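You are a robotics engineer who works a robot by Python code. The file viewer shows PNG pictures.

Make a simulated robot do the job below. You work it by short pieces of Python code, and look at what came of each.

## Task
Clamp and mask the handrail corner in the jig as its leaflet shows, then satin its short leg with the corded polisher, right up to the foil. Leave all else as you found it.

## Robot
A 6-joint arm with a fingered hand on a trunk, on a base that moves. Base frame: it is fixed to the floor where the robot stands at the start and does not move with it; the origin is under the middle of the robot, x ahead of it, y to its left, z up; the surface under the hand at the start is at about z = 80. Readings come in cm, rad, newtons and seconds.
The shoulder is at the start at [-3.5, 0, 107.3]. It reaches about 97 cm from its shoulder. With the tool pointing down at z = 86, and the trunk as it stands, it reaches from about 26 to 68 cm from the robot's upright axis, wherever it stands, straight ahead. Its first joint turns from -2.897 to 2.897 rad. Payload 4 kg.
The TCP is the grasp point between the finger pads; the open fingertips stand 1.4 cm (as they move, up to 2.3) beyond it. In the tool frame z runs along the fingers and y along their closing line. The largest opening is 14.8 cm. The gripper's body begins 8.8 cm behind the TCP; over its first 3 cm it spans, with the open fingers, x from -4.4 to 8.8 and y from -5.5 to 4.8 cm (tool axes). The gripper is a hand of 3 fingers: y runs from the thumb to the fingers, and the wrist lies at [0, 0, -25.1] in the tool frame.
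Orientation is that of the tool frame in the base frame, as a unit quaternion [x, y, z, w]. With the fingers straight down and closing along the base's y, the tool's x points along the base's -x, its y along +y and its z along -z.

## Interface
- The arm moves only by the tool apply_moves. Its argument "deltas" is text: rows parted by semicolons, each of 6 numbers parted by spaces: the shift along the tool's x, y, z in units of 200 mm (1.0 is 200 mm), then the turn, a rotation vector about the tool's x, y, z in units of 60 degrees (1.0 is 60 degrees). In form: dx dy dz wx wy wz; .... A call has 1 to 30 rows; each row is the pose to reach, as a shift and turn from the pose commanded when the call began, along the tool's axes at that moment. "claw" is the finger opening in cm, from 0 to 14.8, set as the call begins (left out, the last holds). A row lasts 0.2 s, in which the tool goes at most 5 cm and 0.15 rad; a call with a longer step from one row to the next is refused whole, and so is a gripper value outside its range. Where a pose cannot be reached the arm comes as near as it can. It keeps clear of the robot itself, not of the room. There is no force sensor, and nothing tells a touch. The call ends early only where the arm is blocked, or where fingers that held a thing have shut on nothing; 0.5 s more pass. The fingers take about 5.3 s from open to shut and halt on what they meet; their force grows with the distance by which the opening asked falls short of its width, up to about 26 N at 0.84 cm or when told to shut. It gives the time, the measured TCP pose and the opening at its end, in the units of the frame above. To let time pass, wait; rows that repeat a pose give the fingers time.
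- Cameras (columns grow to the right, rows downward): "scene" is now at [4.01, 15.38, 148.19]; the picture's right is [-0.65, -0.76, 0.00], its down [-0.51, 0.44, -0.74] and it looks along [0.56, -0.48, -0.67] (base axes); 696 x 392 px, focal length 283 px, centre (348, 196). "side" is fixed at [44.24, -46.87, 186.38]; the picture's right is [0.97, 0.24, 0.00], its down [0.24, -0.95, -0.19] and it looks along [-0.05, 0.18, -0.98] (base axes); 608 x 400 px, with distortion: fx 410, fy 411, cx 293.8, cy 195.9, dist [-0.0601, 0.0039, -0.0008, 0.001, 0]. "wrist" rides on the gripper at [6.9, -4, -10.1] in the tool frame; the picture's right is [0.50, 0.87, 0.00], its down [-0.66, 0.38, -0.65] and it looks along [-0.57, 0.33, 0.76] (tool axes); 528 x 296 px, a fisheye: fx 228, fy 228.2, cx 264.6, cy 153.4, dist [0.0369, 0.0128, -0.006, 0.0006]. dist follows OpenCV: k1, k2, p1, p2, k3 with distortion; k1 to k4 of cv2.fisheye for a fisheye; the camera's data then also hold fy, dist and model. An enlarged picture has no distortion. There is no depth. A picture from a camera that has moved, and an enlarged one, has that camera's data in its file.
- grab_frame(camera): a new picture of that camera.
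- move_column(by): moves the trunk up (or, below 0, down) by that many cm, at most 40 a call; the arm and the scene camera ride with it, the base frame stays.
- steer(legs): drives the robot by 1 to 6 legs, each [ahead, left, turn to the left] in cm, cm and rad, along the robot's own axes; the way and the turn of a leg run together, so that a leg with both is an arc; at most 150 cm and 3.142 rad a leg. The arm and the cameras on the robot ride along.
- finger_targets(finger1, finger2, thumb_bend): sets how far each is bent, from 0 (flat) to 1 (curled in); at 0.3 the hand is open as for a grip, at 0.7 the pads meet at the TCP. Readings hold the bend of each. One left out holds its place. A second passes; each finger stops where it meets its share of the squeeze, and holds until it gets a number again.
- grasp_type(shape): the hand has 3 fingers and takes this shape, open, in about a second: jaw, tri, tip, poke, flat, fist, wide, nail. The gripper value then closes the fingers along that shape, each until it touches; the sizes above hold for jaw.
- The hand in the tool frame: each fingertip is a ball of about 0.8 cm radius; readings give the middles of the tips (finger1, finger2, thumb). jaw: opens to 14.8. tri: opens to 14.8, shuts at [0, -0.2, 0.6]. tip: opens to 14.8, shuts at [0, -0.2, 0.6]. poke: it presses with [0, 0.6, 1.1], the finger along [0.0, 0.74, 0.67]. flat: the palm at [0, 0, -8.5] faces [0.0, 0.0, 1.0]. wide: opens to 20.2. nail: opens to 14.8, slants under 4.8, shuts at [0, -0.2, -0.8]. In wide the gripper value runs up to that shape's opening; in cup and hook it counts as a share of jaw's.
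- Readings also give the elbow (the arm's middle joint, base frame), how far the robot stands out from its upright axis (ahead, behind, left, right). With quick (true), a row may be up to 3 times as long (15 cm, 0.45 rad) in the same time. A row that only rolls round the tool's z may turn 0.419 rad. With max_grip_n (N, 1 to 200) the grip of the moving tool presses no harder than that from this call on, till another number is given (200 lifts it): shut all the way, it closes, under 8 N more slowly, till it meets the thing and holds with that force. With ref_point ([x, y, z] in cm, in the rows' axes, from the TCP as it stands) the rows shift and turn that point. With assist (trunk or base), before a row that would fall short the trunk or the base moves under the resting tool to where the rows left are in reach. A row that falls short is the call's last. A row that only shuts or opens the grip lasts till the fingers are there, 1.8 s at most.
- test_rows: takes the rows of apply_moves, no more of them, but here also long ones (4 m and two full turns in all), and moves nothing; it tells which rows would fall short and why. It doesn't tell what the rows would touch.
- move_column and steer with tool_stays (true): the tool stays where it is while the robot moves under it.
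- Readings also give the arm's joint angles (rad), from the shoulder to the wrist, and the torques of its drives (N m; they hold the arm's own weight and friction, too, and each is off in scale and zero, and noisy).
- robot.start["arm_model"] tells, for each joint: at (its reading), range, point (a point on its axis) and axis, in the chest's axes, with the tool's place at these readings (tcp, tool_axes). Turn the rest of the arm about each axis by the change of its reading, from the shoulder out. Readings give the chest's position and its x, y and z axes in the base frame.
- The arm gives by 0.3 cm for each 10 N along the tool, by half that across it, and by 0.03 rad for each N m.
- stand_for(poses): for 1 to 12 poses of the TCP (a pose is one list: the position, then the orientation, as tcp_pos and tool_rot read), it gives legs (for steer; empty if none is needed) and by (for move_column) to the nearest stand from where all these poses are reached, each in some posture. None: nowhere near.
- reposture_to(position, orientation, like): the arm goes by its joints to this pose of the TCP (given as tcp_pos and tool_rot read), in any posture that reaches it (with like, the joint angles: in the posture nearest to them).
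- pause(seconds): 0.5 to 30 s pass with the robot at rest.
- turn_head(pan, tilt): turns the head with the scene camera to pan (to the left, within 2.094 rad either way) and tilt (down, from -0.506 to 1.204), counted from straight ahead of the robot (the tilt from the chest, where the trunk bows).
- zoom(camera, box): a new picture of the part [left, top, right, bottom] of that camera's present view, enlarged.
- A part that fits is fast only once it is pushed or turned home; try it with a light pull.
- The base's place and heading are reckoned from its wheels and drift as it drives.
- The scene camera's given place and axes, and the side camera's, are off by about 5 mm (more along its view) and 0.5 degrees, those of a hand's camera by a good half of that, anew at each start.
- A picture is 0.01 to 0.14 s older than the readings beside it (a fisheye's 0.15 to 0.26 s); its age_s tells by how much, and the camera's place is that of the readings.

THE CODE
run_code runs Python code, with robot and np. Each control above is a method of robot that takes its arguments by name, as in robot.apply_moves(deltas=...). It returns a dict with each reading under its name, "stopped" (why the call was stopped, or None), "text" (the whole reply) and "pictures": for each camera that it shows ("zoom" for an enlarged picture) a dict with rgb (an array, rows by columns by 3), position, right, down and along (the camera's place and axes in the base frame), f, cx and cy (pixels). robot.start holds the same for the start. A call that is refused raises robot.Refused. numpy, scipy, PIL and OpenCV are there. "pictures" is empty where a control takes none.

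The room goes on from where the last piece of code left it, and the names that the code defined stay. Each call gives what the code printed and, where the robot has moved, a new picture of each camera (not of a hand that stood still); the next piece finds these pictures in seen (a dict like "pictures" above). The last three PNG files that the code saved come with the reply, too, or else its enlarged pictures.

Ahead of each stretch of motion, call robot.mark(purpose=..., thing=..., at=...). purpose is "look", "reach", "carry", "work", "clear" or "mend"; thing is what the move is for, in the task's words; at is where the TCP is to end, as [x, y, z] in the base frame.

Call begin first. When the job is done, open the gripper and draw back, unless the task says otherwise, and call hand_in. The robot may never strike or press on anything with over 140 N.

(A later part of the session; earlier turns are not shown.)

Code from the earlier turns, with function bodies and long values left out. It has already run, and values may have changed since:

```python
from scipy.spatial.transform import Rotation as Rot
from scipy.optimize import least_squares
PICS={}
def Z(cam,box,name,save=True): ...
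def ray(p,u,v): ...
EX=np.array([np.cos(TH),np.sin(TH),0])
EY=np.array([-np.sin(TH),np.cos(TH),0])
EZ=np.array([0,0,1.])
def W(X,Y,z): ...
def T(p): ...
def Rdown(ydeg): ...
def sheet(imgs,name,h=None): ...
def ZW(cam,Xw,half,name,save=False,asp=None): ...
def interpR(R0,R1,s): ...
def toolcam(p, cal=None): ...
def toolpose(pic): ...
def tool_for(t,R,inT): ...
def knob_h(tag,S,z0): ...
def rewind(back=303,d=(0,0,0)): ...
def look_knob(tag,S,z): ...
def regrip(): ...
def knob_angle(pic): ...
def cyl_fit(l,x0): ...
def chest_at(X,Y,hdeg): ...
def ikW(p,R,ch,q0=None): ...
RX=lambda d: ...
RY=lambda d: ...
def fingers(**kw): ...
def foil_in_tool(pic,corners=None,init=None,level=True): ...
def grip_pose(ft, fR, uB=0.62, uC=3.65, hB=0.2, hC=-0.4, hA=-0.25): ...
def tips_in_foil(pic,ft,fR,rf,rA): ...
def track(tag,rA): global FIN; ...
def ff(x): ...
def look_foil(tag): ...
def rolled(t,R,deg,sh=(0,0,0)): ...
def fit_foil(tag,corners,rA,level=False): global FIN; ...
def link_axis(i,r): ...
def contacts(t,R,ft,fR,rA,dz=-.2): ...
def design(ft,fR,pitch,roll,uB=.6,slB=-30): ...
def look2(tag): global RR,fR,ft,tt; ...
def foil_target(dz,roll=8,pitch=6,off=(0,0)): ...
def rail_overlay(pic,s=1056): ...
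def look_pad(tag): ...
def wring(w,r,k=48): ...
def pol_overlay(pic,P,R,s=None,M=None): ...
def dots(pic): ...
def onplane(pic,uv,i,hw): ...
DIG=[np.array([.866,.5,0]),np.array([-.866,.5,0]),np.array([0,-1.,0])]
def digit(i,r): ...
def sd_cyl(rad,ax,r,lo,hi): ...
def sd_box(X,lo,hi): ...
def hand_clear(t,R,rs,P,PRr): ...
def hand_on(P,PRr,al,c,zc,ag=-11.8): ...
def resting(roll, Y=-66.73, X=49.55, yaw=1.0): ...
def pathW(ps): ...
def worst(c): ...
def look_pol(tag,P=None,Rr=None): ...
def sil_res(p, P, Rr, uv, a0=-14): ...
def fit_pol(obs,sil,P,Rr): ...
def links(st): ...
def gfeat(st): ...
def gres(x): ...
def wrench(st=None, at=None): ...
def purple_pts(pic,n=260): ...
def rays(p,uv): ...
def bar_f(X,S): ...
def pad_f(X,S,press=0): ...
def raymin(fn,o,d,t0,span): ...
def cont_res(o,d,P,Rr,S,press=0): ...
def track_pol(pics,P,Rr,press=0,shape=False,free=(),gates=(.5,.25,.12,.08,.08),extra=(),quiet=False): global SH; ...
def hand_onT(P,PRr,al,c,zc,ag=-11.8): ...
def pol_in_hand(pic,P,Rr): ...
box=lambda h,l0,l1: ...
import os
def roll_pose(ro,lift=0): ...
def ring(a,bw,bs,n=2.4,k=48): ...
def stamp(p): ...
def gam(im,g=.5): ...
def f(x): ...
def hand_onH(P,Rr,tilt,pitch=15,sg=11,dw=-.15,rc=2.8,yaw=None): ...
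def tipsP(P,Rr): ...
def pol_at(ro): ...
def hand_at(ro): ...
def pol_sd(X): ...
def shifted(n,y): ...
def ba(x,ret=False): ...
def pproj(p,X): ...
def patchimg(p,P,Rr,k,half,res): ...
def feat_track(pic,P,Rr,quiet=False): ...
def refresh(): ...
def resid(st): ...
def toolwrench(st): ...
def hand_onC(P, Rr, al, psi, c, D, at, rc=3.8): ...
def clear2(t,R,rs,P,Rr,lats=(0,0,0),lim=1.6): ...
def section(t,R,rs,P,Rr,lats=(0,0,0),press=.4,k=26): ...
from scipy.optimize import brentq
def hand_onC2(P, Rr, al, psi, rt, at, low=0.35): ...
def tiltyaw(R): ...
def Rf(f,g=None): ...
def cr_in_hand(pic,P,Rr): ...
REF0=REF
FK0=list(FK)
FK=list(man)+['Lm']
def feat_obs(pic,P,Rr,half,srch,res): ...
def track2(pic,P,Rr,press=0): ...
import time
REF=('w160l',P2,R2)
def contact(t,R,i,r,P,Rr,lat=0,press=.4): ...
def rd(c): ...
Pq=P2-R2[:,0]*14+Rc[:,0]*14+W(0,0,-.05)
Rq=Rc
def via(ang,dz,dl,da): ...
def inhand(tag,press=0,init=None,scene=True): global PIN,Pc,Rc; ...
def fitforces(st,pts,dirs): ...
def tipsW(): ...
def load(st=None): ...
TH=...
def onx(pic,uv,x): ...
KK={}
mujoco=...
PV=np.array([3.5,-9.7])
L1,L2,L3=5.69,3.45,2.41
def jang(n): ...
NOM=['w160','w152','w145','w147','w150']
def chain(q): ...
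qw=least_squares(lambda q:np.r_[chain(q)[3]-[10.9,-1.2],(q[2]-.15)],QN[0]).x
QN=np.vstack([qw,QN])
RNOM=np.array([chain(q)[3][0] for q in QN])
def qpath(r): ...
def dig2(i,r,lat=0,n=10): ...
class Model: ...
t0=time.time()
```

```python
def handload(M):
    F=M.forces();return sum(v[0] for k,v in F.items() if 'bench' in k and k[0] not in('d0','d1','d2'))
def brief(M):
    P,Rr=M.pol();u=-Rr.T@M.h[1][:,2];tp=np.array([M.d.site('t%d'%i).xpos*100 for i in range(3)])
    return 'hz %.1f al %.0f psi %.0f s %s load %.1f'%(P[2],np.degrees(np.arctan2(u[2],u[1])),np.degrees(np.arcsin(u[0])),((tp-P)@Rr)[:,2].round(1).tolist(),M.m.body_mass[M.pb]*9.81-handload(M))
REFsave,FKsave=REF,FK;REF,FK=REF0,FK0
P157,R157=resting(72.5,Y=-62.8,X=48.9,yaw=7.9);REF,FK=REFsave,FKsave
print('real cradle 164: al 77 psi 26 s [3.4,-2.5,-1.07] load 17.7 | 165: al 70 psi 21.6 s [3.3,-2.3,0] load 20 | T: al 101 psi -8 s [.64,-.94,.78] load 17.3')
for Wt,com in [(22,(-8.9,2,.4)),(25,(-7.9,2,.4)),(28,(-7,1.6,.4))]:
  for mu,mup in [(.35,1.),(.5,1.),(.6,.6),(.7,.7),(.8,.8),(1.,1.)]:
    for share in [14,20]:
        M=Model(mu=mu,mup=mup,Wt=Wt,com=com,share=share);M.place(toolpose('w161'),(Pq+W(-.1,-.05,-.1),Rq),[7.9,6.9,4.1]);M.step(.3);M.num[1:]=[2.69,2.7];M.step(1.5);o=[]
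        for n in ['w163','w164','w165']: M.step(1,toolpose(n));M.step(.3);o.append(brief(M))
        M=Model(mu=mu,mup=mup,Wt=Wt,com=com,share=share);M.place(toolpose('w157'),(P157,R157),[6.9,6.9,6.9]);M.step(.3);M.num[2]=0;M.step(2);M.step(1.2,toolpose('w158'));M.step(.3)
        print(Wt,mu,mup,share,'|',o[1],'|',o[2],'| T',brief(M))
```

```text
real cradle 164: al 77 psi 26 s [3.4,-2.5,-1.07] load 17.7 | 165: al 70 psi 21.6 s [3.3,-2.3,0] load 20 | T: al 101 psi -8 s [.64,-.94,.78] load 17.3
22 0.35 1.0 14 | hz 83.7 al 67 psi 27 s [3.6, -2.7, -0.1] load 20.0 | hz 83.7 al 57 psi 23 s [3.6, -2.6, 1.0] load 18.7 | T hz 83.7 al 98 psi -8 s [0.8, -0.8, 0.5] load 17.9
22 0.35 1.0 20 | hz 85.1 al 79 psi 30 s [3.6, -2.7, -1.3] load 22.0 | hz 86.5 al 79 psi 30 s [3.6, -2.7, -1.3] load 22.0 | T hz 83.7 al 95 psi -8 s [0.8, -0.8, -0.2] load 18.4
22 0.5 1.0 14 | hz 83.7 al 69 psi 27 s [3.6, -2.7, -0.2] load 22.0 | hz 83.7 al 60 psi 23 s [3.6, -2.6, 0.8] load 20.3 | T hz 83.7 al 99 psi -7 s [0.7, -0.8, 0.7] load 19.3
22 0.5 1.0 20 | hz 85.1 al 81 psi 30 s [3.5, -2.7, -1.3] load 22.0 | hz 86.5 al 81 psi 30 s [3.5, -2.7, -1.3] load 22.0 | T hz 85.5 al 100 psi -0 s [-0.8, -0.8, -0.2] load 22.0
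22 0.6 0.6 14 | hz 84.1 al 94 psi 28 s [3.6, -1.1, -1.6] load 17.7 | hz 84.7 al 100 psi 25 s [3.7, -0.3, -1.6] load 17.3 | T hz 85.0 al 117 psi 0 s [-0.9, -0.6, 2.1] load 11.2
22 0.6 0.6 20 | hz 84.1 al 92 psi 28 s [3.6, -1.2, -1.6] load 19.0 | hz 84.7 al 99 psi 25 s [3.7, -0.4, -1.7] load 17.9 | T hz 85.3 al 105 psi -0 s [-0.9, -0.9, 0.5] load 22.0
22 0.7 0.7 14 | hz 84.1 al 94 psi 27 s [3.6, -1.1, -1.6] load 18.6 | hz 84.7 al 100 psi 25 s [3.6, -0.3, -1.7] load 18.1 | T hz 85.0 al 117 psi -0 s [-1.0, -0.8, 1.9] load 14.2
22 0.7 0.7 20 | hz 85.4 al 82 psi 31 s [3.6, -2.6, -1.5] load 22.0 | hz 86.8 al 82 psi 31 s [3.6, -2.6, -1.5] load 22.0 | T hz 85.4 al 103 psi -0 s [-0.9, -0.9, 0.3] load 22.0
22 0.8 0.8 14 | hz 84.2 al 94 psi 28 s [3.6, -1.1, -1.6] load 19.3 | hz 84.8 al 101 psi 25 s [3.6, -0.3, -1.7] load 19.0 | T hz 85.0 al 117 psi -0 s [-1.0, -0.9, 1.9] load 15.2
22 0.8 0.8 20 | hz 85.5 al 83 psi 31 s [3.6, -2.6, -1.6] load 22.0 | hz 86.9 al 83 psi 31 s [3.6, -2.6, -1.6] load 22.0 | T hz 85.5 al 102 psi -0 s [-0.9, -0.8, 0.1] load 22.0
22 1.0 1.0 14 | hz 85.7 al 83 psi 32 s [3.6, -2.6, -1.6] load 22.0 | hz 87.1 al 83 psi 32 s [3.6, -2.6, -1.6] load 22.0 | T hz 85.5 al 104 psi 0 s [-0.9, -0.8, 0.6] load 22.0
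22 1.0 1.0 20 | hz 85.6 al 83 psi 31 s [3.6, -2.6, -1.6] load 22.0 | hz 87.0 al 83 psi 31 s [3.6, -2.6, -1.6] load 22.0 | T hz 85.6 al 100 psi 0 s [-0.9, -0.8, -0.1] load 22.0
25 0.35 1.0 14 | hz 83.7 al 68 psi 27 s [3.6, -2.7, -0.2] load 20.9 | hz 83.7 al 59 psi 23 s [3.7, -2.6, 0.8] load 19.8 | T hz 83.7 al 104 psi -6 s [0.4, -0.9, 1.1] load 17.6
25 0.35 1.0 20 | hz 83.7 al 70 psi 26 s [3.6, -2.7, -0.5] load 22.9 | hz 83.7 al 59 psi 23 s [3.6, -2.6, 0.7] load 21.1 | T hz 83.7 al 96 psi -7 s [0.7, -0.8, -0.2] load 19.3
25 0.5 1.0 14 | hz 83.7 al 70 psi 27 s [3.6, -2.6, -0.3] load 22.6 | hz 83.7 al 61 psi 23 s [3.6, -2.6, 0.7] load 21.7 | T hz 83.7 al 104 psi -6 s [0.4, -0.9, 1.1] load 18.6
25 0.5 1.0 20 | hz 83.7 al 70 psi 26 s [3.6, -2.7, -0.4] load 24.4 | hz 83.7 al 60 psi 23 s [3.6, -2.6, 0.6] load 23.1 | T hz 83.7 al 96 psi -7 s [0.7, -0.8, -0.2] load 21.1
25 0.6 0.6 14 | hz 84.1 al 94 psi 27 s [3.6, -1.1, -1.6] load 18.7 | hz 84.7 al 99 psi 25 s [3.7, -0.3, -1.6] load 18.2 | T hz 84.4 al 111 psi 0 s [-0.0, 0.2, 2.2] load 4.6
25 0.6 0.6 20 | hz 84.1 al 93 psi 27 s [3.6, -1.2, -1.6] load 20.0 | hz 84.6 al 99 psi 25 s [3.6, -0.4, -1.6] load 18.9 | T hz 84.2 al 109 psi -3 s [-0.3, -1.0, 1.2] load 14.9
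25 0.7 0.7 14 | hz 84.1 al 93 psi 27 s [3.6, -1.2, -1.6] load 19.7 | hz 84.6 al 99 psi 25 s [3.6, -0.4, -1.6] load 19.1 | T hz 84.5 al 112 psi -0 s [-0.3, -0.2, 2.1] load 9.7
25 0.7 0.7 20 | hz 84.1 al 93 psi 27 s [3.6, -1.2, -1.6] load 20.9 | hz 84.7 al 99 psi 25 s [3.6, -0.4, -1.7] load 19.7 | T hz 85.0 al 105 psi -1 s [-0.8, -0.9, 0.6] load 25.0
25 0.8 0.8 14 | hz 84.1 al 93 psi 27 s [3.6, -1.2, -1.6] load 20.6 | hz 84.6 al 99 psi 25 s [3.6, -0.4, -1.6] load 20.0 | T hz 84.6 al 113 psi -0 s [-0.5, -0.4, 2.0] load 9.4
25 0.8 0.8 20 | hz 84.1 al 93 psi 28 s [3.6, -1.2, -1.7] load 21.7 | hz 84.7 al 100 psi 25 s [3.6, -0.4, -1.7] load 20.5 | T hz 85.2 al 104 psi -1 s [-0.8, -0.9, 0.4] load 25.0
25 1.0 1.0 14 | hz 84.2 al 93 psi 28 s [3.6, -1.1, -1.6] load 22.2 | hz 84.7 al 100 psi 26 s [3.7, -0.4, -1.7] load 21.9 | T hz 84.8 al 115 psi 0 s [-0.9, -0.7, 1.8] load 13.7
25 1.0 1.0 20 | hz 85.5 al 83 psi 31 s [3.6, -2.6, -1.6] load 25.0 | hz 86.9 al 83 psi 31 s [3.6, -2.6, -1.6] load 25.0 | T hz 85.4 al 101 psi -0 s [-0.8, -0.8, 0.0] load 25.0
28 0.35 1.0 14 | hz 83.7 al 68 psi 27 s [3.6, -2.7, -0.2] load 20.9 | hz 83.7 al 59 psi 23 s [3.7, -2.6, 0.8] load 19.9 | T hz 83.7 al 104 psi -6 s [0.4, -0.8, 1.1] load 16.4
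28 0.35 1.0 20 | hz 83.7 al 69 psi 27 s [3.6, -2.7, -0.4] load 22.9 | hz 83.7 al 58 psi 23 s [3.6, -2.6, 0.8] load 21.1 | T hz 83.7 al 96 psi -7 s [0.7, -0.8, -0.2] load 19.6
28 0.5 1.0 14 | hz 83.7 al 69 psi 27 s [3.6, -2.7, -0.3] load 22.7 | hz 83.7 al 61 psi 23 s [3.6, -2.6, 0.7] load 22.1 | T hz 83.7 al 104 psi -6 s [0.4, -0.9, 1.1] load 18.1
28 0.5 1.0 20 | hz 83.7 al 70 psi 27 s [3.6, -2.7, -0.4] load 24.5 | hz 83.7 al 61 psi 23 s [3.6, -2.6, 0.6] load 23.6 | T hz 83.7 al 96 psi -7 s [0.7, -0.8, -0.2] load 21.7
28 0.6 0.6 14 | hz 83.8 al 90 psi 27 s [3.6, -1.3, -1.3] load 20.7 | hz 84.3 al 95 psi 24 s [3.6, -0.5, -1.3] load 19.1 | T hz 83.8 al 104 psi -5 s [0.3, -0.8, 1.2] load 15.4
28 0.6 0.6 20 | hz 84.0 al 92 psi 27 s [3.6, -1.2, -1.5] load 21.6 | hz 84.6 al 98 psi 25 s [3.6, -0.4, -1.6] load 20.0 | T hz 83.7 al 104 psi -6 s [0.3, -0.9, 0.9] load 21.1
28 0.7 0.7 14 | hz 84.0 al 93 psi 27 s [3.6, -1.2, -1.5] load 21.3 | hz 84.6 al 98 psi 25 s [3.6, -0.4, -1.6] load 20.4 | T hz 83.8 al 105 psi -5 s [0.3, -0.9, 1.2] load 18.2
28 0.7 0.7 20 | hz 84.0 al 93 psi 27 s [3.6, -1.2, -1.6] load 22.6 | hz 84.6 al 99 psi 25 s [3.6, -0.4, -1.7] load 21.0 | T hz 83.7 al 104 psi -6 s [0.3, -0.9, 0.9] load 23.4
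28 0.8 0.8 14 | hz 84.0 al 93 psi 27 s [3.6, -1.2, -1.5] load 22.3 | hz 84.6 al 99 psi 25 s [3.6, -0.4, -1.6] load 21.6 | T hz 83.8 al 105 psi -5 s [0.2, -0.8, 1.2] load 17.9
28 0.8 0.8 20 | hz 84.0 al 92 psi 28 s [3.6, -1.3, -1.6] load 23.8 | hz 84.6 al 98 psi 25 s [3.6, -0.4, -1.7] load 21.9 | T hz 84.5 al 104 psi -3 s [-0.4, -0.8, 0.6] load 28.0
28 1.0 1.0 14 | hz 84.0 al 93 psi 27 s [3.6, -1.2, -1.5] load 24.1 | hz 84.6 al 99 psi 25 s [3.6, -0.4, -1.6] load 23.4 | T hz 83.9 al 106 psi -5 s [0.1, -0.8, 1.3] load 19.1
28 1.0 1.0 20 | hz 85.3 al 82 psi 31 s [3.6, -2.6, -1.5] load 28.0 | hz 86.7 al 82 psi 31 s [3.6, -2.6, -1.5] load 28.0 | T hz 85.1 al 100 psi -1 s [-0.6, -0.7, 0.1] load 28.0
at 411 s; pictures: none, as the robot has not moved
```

```python
print(os.cpu_count(),len(os.sched_getaffinity(0)))
M=Model(mu=.35,mup=1);M.place((W(0,0,120),Rdown(0)),resting(73,Y=-62.3,X=49.2,yaw=0),[8,8,8]);M.step(.6);PS,RS_=M.pol();print(T(PS),T(RS_[:,0]),np.degrees(np.arctan2(RS_[2,2],RS_[2,1])))
def hand_gen(P,Rr,back,al,psi,yaw,rb,at,low=.3):
    # 'back' digit touches the barrel's back with its tip at a=at; yaw: its direction, from straight across toward the head
    A,B,C=np.radians([al,psi,yaw]);a,w,s=Rr.T;up=np.cos(A)*w+np.sin(A)*s;l=np.sin(A)*w-np.cos(A)*s
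    u=np.cos(B)*up+np.sin(B)*a;f=np.cos(B)*a-np.sin(B)*up;d=np.sin(C)*f-np.cos(C)*l;z=-u
    R=np.c_[d,np.cross(z,d),z]@np.c_[DIG[back],np.cross([0,0,1],DIG[back]),[0,0,1]].T
    h=(P+a*at)[2]-80-.76-low;lw=np.cross(EZ,a);t=P+a*at-EZ*h-lw*3-R@dig2(back,rb)[0,:3]
    x=brentq(lambda x:contact(t+lw*x,R,back,rb,P,Rr)['db']+.1,-4,1.5);return t+lw*x,R
def trial(back,al,psi,yaw,rb,at,Wt=25,mu=.35,mup=.9,share=14,r3=None,pre3=.4,verbose=False,low=.3,F=5,tr=.6,rest=None,prop=None,carry=60,act3=False):
    M=Model(mu=mu,mup=mup,Wt=Wt,com=(-198/Wt,2,.4),share=share,prop=prop);P,Rr=rest or (PS,RS_);g=hand_gen(P,Rr,back,al,psi,yaw,rb,at,low)
    o=[i for i in range(3) if i!=back];o.sort(key=lambda i:-(g[1]@DIG[i])@Rr[:,1]);pd,th=o;rs=np.zeros(3);rs[back]=rb
    rr=np.arange(2,10.8,.1);c=[contact(*g,pd,r,P,Rr,press=0) for r in rr];ok=[k for k in range(len(rr)) if c[k]['dp']<.2 or c[k]['db']<.1];k=min(max(ok)+1 if ok else 0,len(rr)-1);rs[pd]=rr[k];lowp=c[k]['low']
    c=[contact(*g,th,r,P,Rr)['db'] for r in rr];front=(g[1]@DIG[th])@Rr[:,0]>0;ok=[k for k in range(len(rr)) if c[k]<(.6 if front else -.15-pre3)];rs[th]=r3 or (rr[min(max(ok)+1,len(rr)-1)] if ok else 7)
    M.place(g,(P,Rr),rs);M.step(.2);F0=M.forces();bad=[k for k in F0 if k[0] in('cam','palm','wrist') or k[1] in('cam','palm','wrist')]
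    if verbose: M.show('start')
    M.num[pd]=.5;M.num[back]=.5
    if act3: M.num[th]=rs[th]-1.5
    M.step(1.3)
    if verbose: M.show('closed')
    def rel(): Pp,Q=M.pol();return M.h[1].T@(Pp-M.h[0]),M.h[1].T@Q
    def aim(ro,z): Q=RX(-ro)@np.c_[EX,EZ,-EY];return tool_for(W(61,-62.3,z),Q,rel())
    def slip(r0): r1=rel();X=np.array([[0,3,0],[0,-3,0],[-12,3,0],[-12,-3,0],[-22,0,0]]);return np.linalg.norm((r1[0]+X@r1[1].T)-(r0[0]+X@r0[1].T),axis=1).max()
    r0=rel();M.step(1.0,aim(carry,92));s1=slip(r0);res=dict(rs=rs.round(1).tolist(),lowp=round(lowp,2),bad=bad,lift=round(s1,2))
    if verbose: M.show('lift')
    if s1>4: return res
    r0=rel();M.step(.7,aim(88,92));res['roll']=round(slip(r0),2)
    if verbose: M.show('roll')
    if res['roll']>4: return res
    r0=rel();pads=[]
    def ext(s,f):
        Pp,Q=s.pol();k=min(1,f*5,(1-f)*5);Fv=k*F*(EZ+EX*tr*np.sin(f*4*np.pi));s.d.xfrc_applied[s.pb]=np.r_[Fv,np.cross((Pp+Q@[0,6.7,-5.3])/100-s.d.xipos[s.pb],Fv)];pads.append(s.d.joint('pad').qpos[0]*100)
    M.ext=ext;M.step(1.6);res['work']=round(slip(r0),2);res['pad']=round(min(pads),2)
    if verbose: M.show('work')
    r0=rel()
    for k in np.arange(.1,1.25,.1):
        def ext(s,f): s.d.xfrc_applied[s.pb]=[0,0,-Wt*(k-.1+.1*min(1,2*f)),0,0,0]
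        M.ext=ext;M.step(.2)
        if slip(r0)>2.5+k: break
    res['extra']=round(k-.1,1);return {k:(float(v) if isinstance(v,np.floating) else v) for k,v in res.items()}
t0=time.time()
for al in [81,90,98]:
  for yaw in [30,40]:
    for rb in [3.2,4.0]: print('fwd',al,yaw,rb,trial(2,al,30,yaw,rb,-13.3+(yaw-30)*.1))
for psi in [-35,-44]:
  for al in [75,85,95]:
    for rb in [2.5,3.3]: print('back',psi,al,rb,trial(1,al,psi,-30,rb,-10.8))
print(time.time()-t0)
```

```text
2 2
[ 60.956 -62.285  83.717] [0.999 0.001 0.036] 73.21249124129615
fwd 81 30 3.2 {'rs': [8.3, 5.8, 3.2], 'lowp': np.float64(0.81), 'bad': [], 'lift': np.float64(9.1)}
fwd 81 30 4.0 {'rs': [8.1, 5.1, 4.0], 'lowp': np.float64(1.12), 'bad': [], 'lift': np.float64(9.04)}
fwd 81 40 3.2 {'rs': [6.9, 5.8, 3.2], 'lowp': np.float64(1.47), 'bad': [], 'lift': np.float64(9.55)}
fwd 81 40 4.0 {'rs': [7.1, 5.3, 4.0], 'lowp': np.float64(1.75), 'bad': [], 'lift': np.float64(9.48)}
fwd 90 30 3.2 {'rs': [7.4, 6.3, 3.2], 'lowp': np.float64(1.97), 'bad': [], 'lift': np.float64(9.18)}
fwd 90 30 4.0 {'rs': [7.1, 5.5, 4.0], 'lowp': np.float64(2.36), 'bad': [], 'lift': np.float64(9.09)}
fwd 90 40 3.2 {'rs': [5.6, 6.3, 3.2], 'lowp': np.float64(2.66), 'bad': [], 'lift': np.float64(9.79)}
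fwd 90 40 4.0 {'rs': [5.8, 5.7, 4.0], 'lowp': np.float64(3.05), 'bad': [], 'lift': np.float64(9.77)}
fwd 98 30 3.2 {'rs': [6.1, 6.5, 3.2], 'lowp': np.float64(3.09), 'bad': [], 'lift': np.float64(9.3)}
fwd 98 30 4.0 {'rs': [5.9, 5.7, 4.0], 'lowp': np.float64(3.5), 'bad': [], 'lift': np.float64(11.12)}
fwd 98 40 3.2 {'rs': [4.7, 6.4, 3.2], 'lowp': np.float64(3.77), 'bad': [], 'lift': np.float64(10.38)}
fwd 98 40 4.0 {'rs': [4.9, 5.8, 4.0], 'lowp': np.float64(4.16), 'bad': [], 'lift': np.float64(10.54)}
back -35 75 2.5 {'rs': [9.2, 2.5, 8.9], 'lowp': np.float64(-0.99), 'bad': [], 'lift': np.float64(9.62)}
back -35 75 3.3 {'rs': [9.1, 3.3, 5.1], 'lowp': np.float64(0.0), 'bad': [], 'lift': np.float64(10.5)}
back -35 85 2.5 {'rs': [8.6, 2.5, 8.6], 'lowp': np.float64(0.65), 'bad': [], 'lift': np.float64(9.66)}
back -35 85 3.3 {'rs': [8.6, 3.3, 5.8], 'lowp': np.float64(1.23), 'bad': [], 'lift': np.float64(9.01)}
back -35 95 2.5 {'rs': [7.9, 2.5, 8.3], 'lowp': np.float64(2.21), 'bad': [], 'lift': np.float64(10.19)}
back -35 95 3.3 {'rs': [7.8, 3.3, 6.3], 'lowp': np.float64(2.53), 'bad': [], 'lift': np.float64(8.96)}
back -44 75 2.5 {'rs': [8.1, 2.5, 10.7], 'lowp': np.float64(-1.13), 'bad': [], 'lift': np.float64(9.44)}
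back -44 75 3.3 {'rs': [7.9, 3.3, 8.3], 'lowp': np.float64(-1.13), 'bad': [], 'lift': np.float64(9.42)}
back -44 85 2.5 {'rs': [7.3, 2.5, 9.7], 'lowp': np.float64(0.55), 'bad': [], 'lift': np.float64(9.8)}
back -44 85 3.3 {'rs': [7.1, 3.3, 5.7], 'lowp': np.float64(1.09), 'bad': [], 'lift': np.float64(9.67)}
back -44 95 2.5 {'rs': [6.3, 2.5, 8.9], 'lowp': np.float64(2.09), 'bad': [], 'lift': np.float64(9.16)}
back -44 95 3.3 {'rs': [6.1, 3.3, 6.2], 'lowp': np.float64(2.38), 'bad': [], 'lift': np.float64(9.5)}
15.389014482498169
at 411 s; pictures: none, as the robot has not moved
```

```python
import inspect
a=robot.grab_frame(camera='scene')['pictures']['scene'];b=robot.grab_frame(camera='side')['pictures']['side'];c=robot.grab_frame(camera='wrist')['pictures']['wrist']
b2=ZW('side',W(45,-55,82),70,'s167')
a2=ZW('scene',W(45,-55,82),110,'c167')
sheet([a2['rgb']],'a1',1100);sheet([b2['rgb']],'a2',1000);sheet([gam(c['rgb'],.75)],'a3',1056)
```

```text
at 411 s; pictures: a1.png, a2.png, a3.png
```

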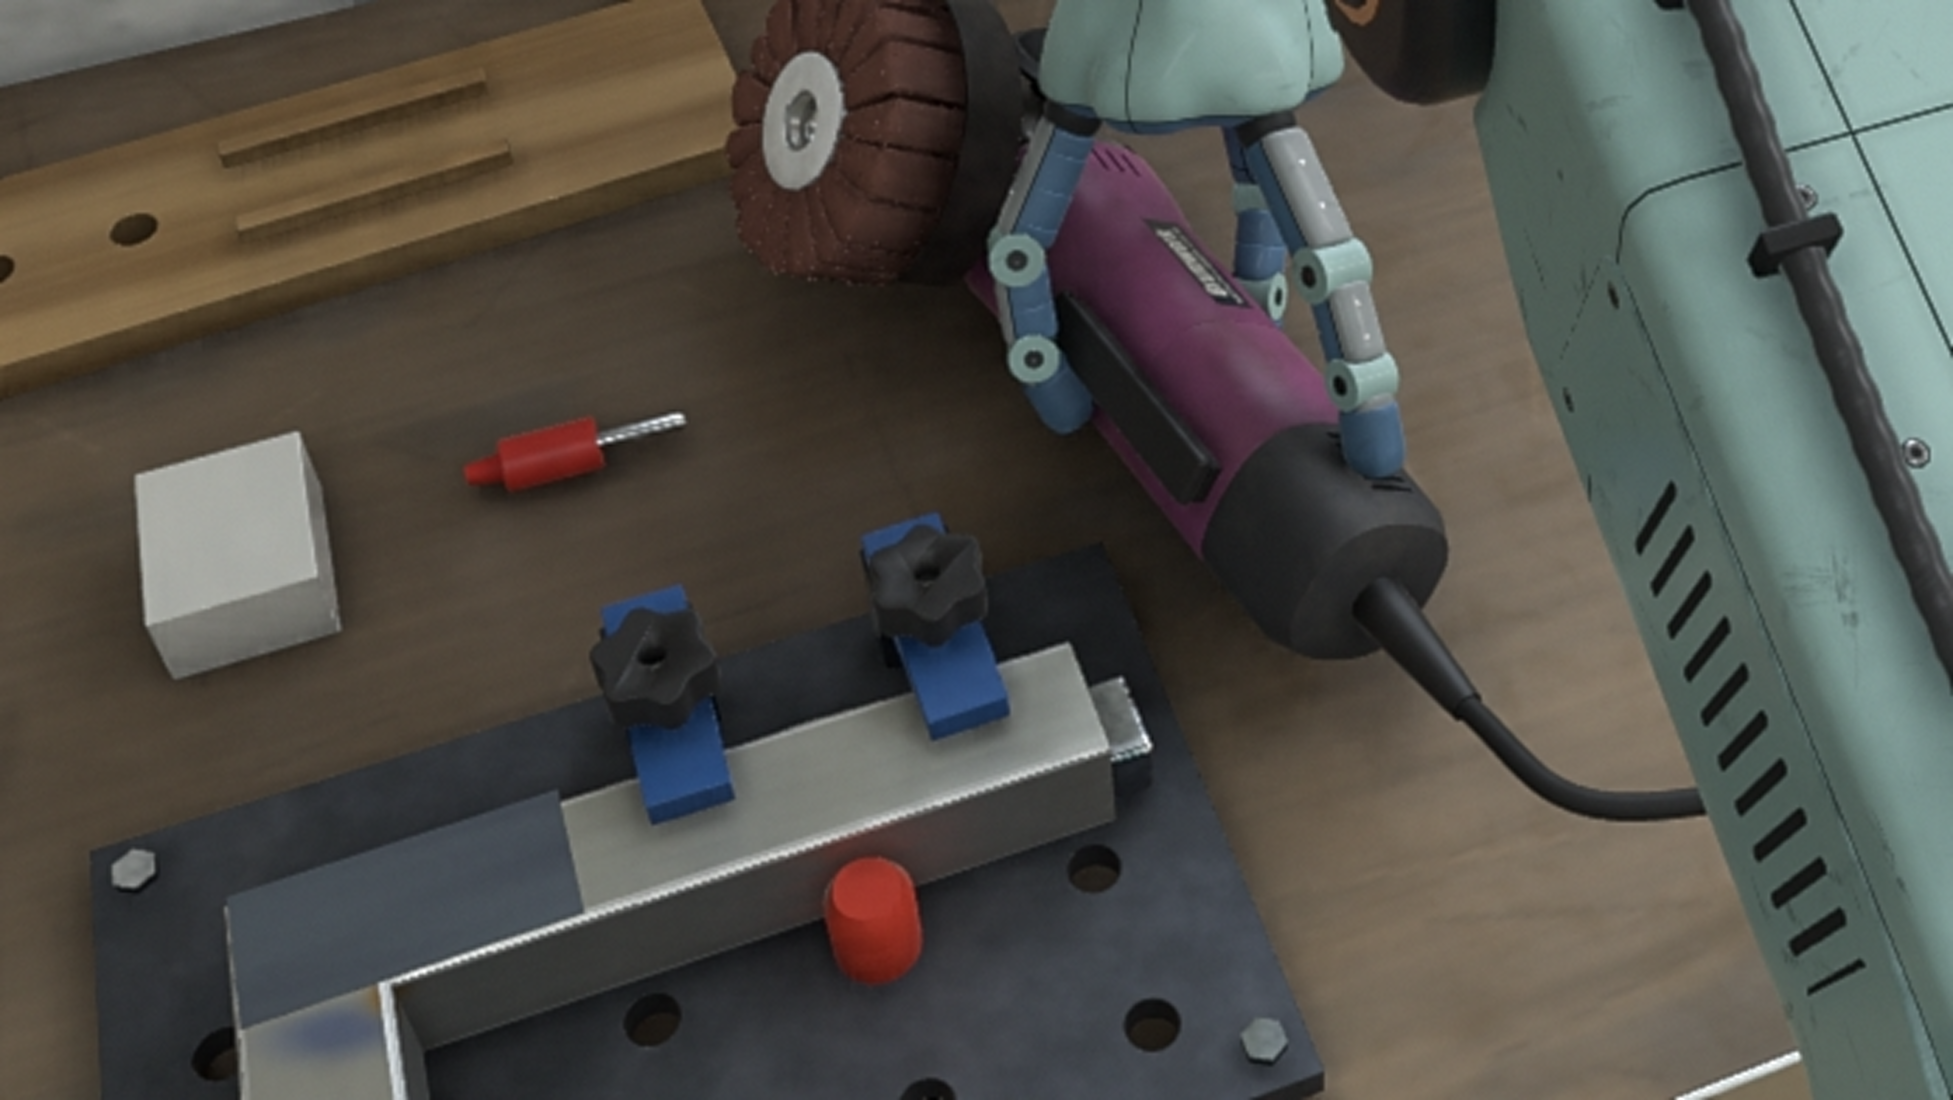

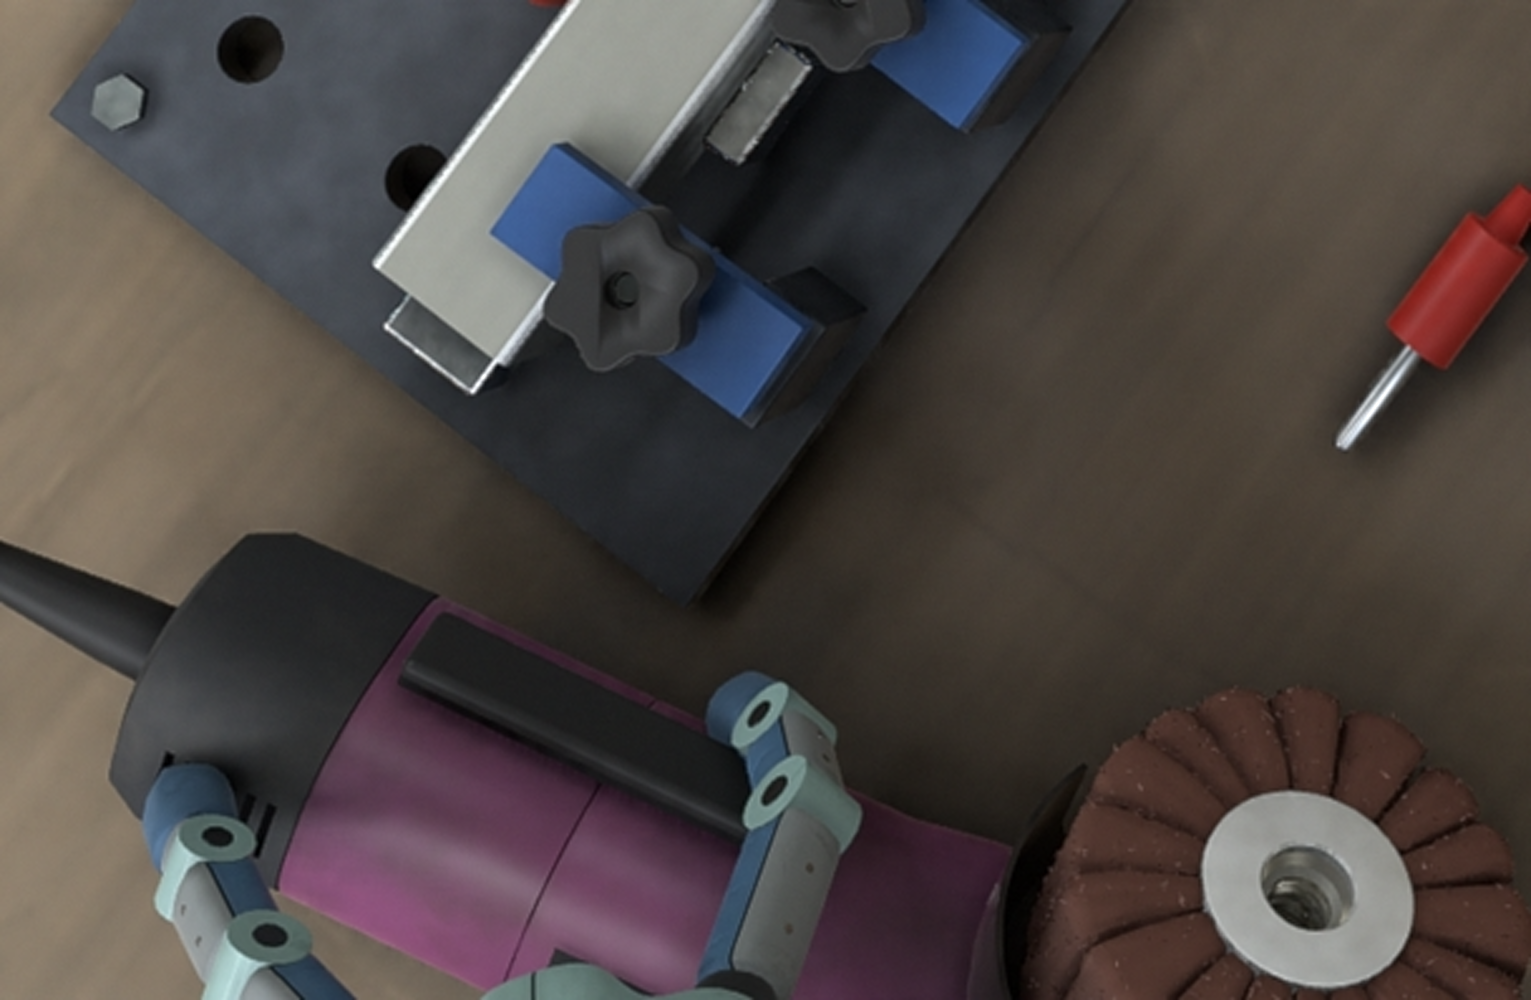

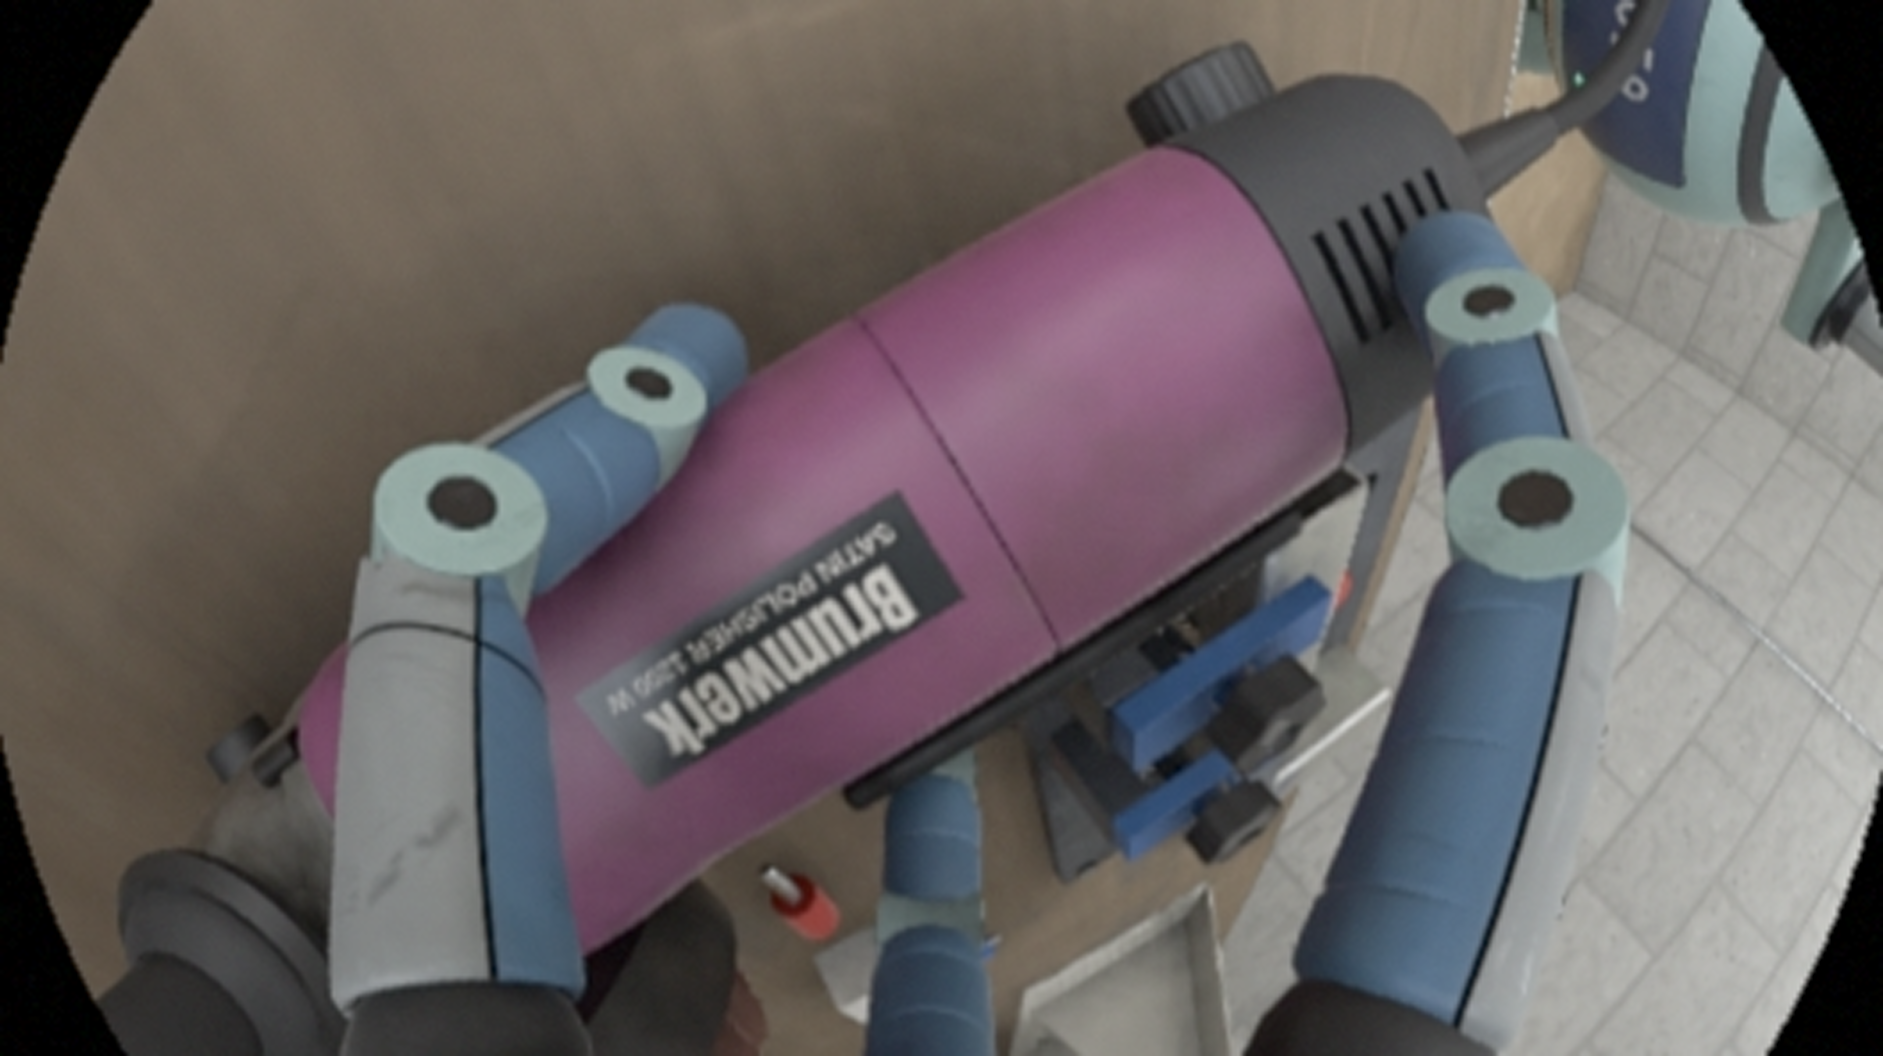

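```python
sheet([a['rgb']],'a1',900);sheet([b['rgb']],'a2',1000)
z=Z('wrist',[30,170,150,260],'wz167',False);sheet([gam(z['rgb'],.7)],'a3',800)
import os,glob
print(len(glob.glob('*.png')), sorted(glob.glob('*.png'))[:400])
```

```text
86 ['a1.png', 'a2.png', 'a3.png', 'c1.png', 'c11.png', 'c12.png', 'c13.png', 'c14.png', 'c16z.png', 'c2.png', 'c3.png', 'c30.png', 'c32.png', 'c33.png', 'c34.png', 'c4.png', 'c41.png', 'c43.png', 'c47.png', 'c52.png', 'c81.png', 'c82.png', 'c83.png', 'c84.png', 'c89.png', 'c90.png', 'c91.png', 'c_foil2.png', 'c_pins.png', 'fit.png', 'fit2.png', 'foil.png', 'leaf.png', 'leaf1.png', 'leaf2.png', 'leaf3.png', 'leaf4.png', 'leaf5.png', 's1.png', 's2.png', 's3.png', 's30.png', 's31.png', 's32.png', 's33.png', 's34.png', 's4.png', 's5.png', 's52.png', 's6.png', 's66.png', 's7.png', 's77.png', 's90.png', 's91.png', 's_foil2.png', 's_pins.png', 'sock.png', 'tips.png', 'w1.png', 'w11.png', 'w12.png', 'w13.png', 'w14.png', 'w22.png', 'w23.png', 'w3.png', 'w30.png', 'w31.png', 'w32.png', 'w33.png', 'w4.png', 'w40.png', 'w42.png', 'w43.png', 'w47.png', 'w48.png', 'w52.png', 'w63.png', 'w77.png', 'w81.png', 'w82.png', 'w83.png', 'w84.png', 'w90.png', 'w91.png']
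at 411 s; pictures: a1.png, a2.png, a3.png
```

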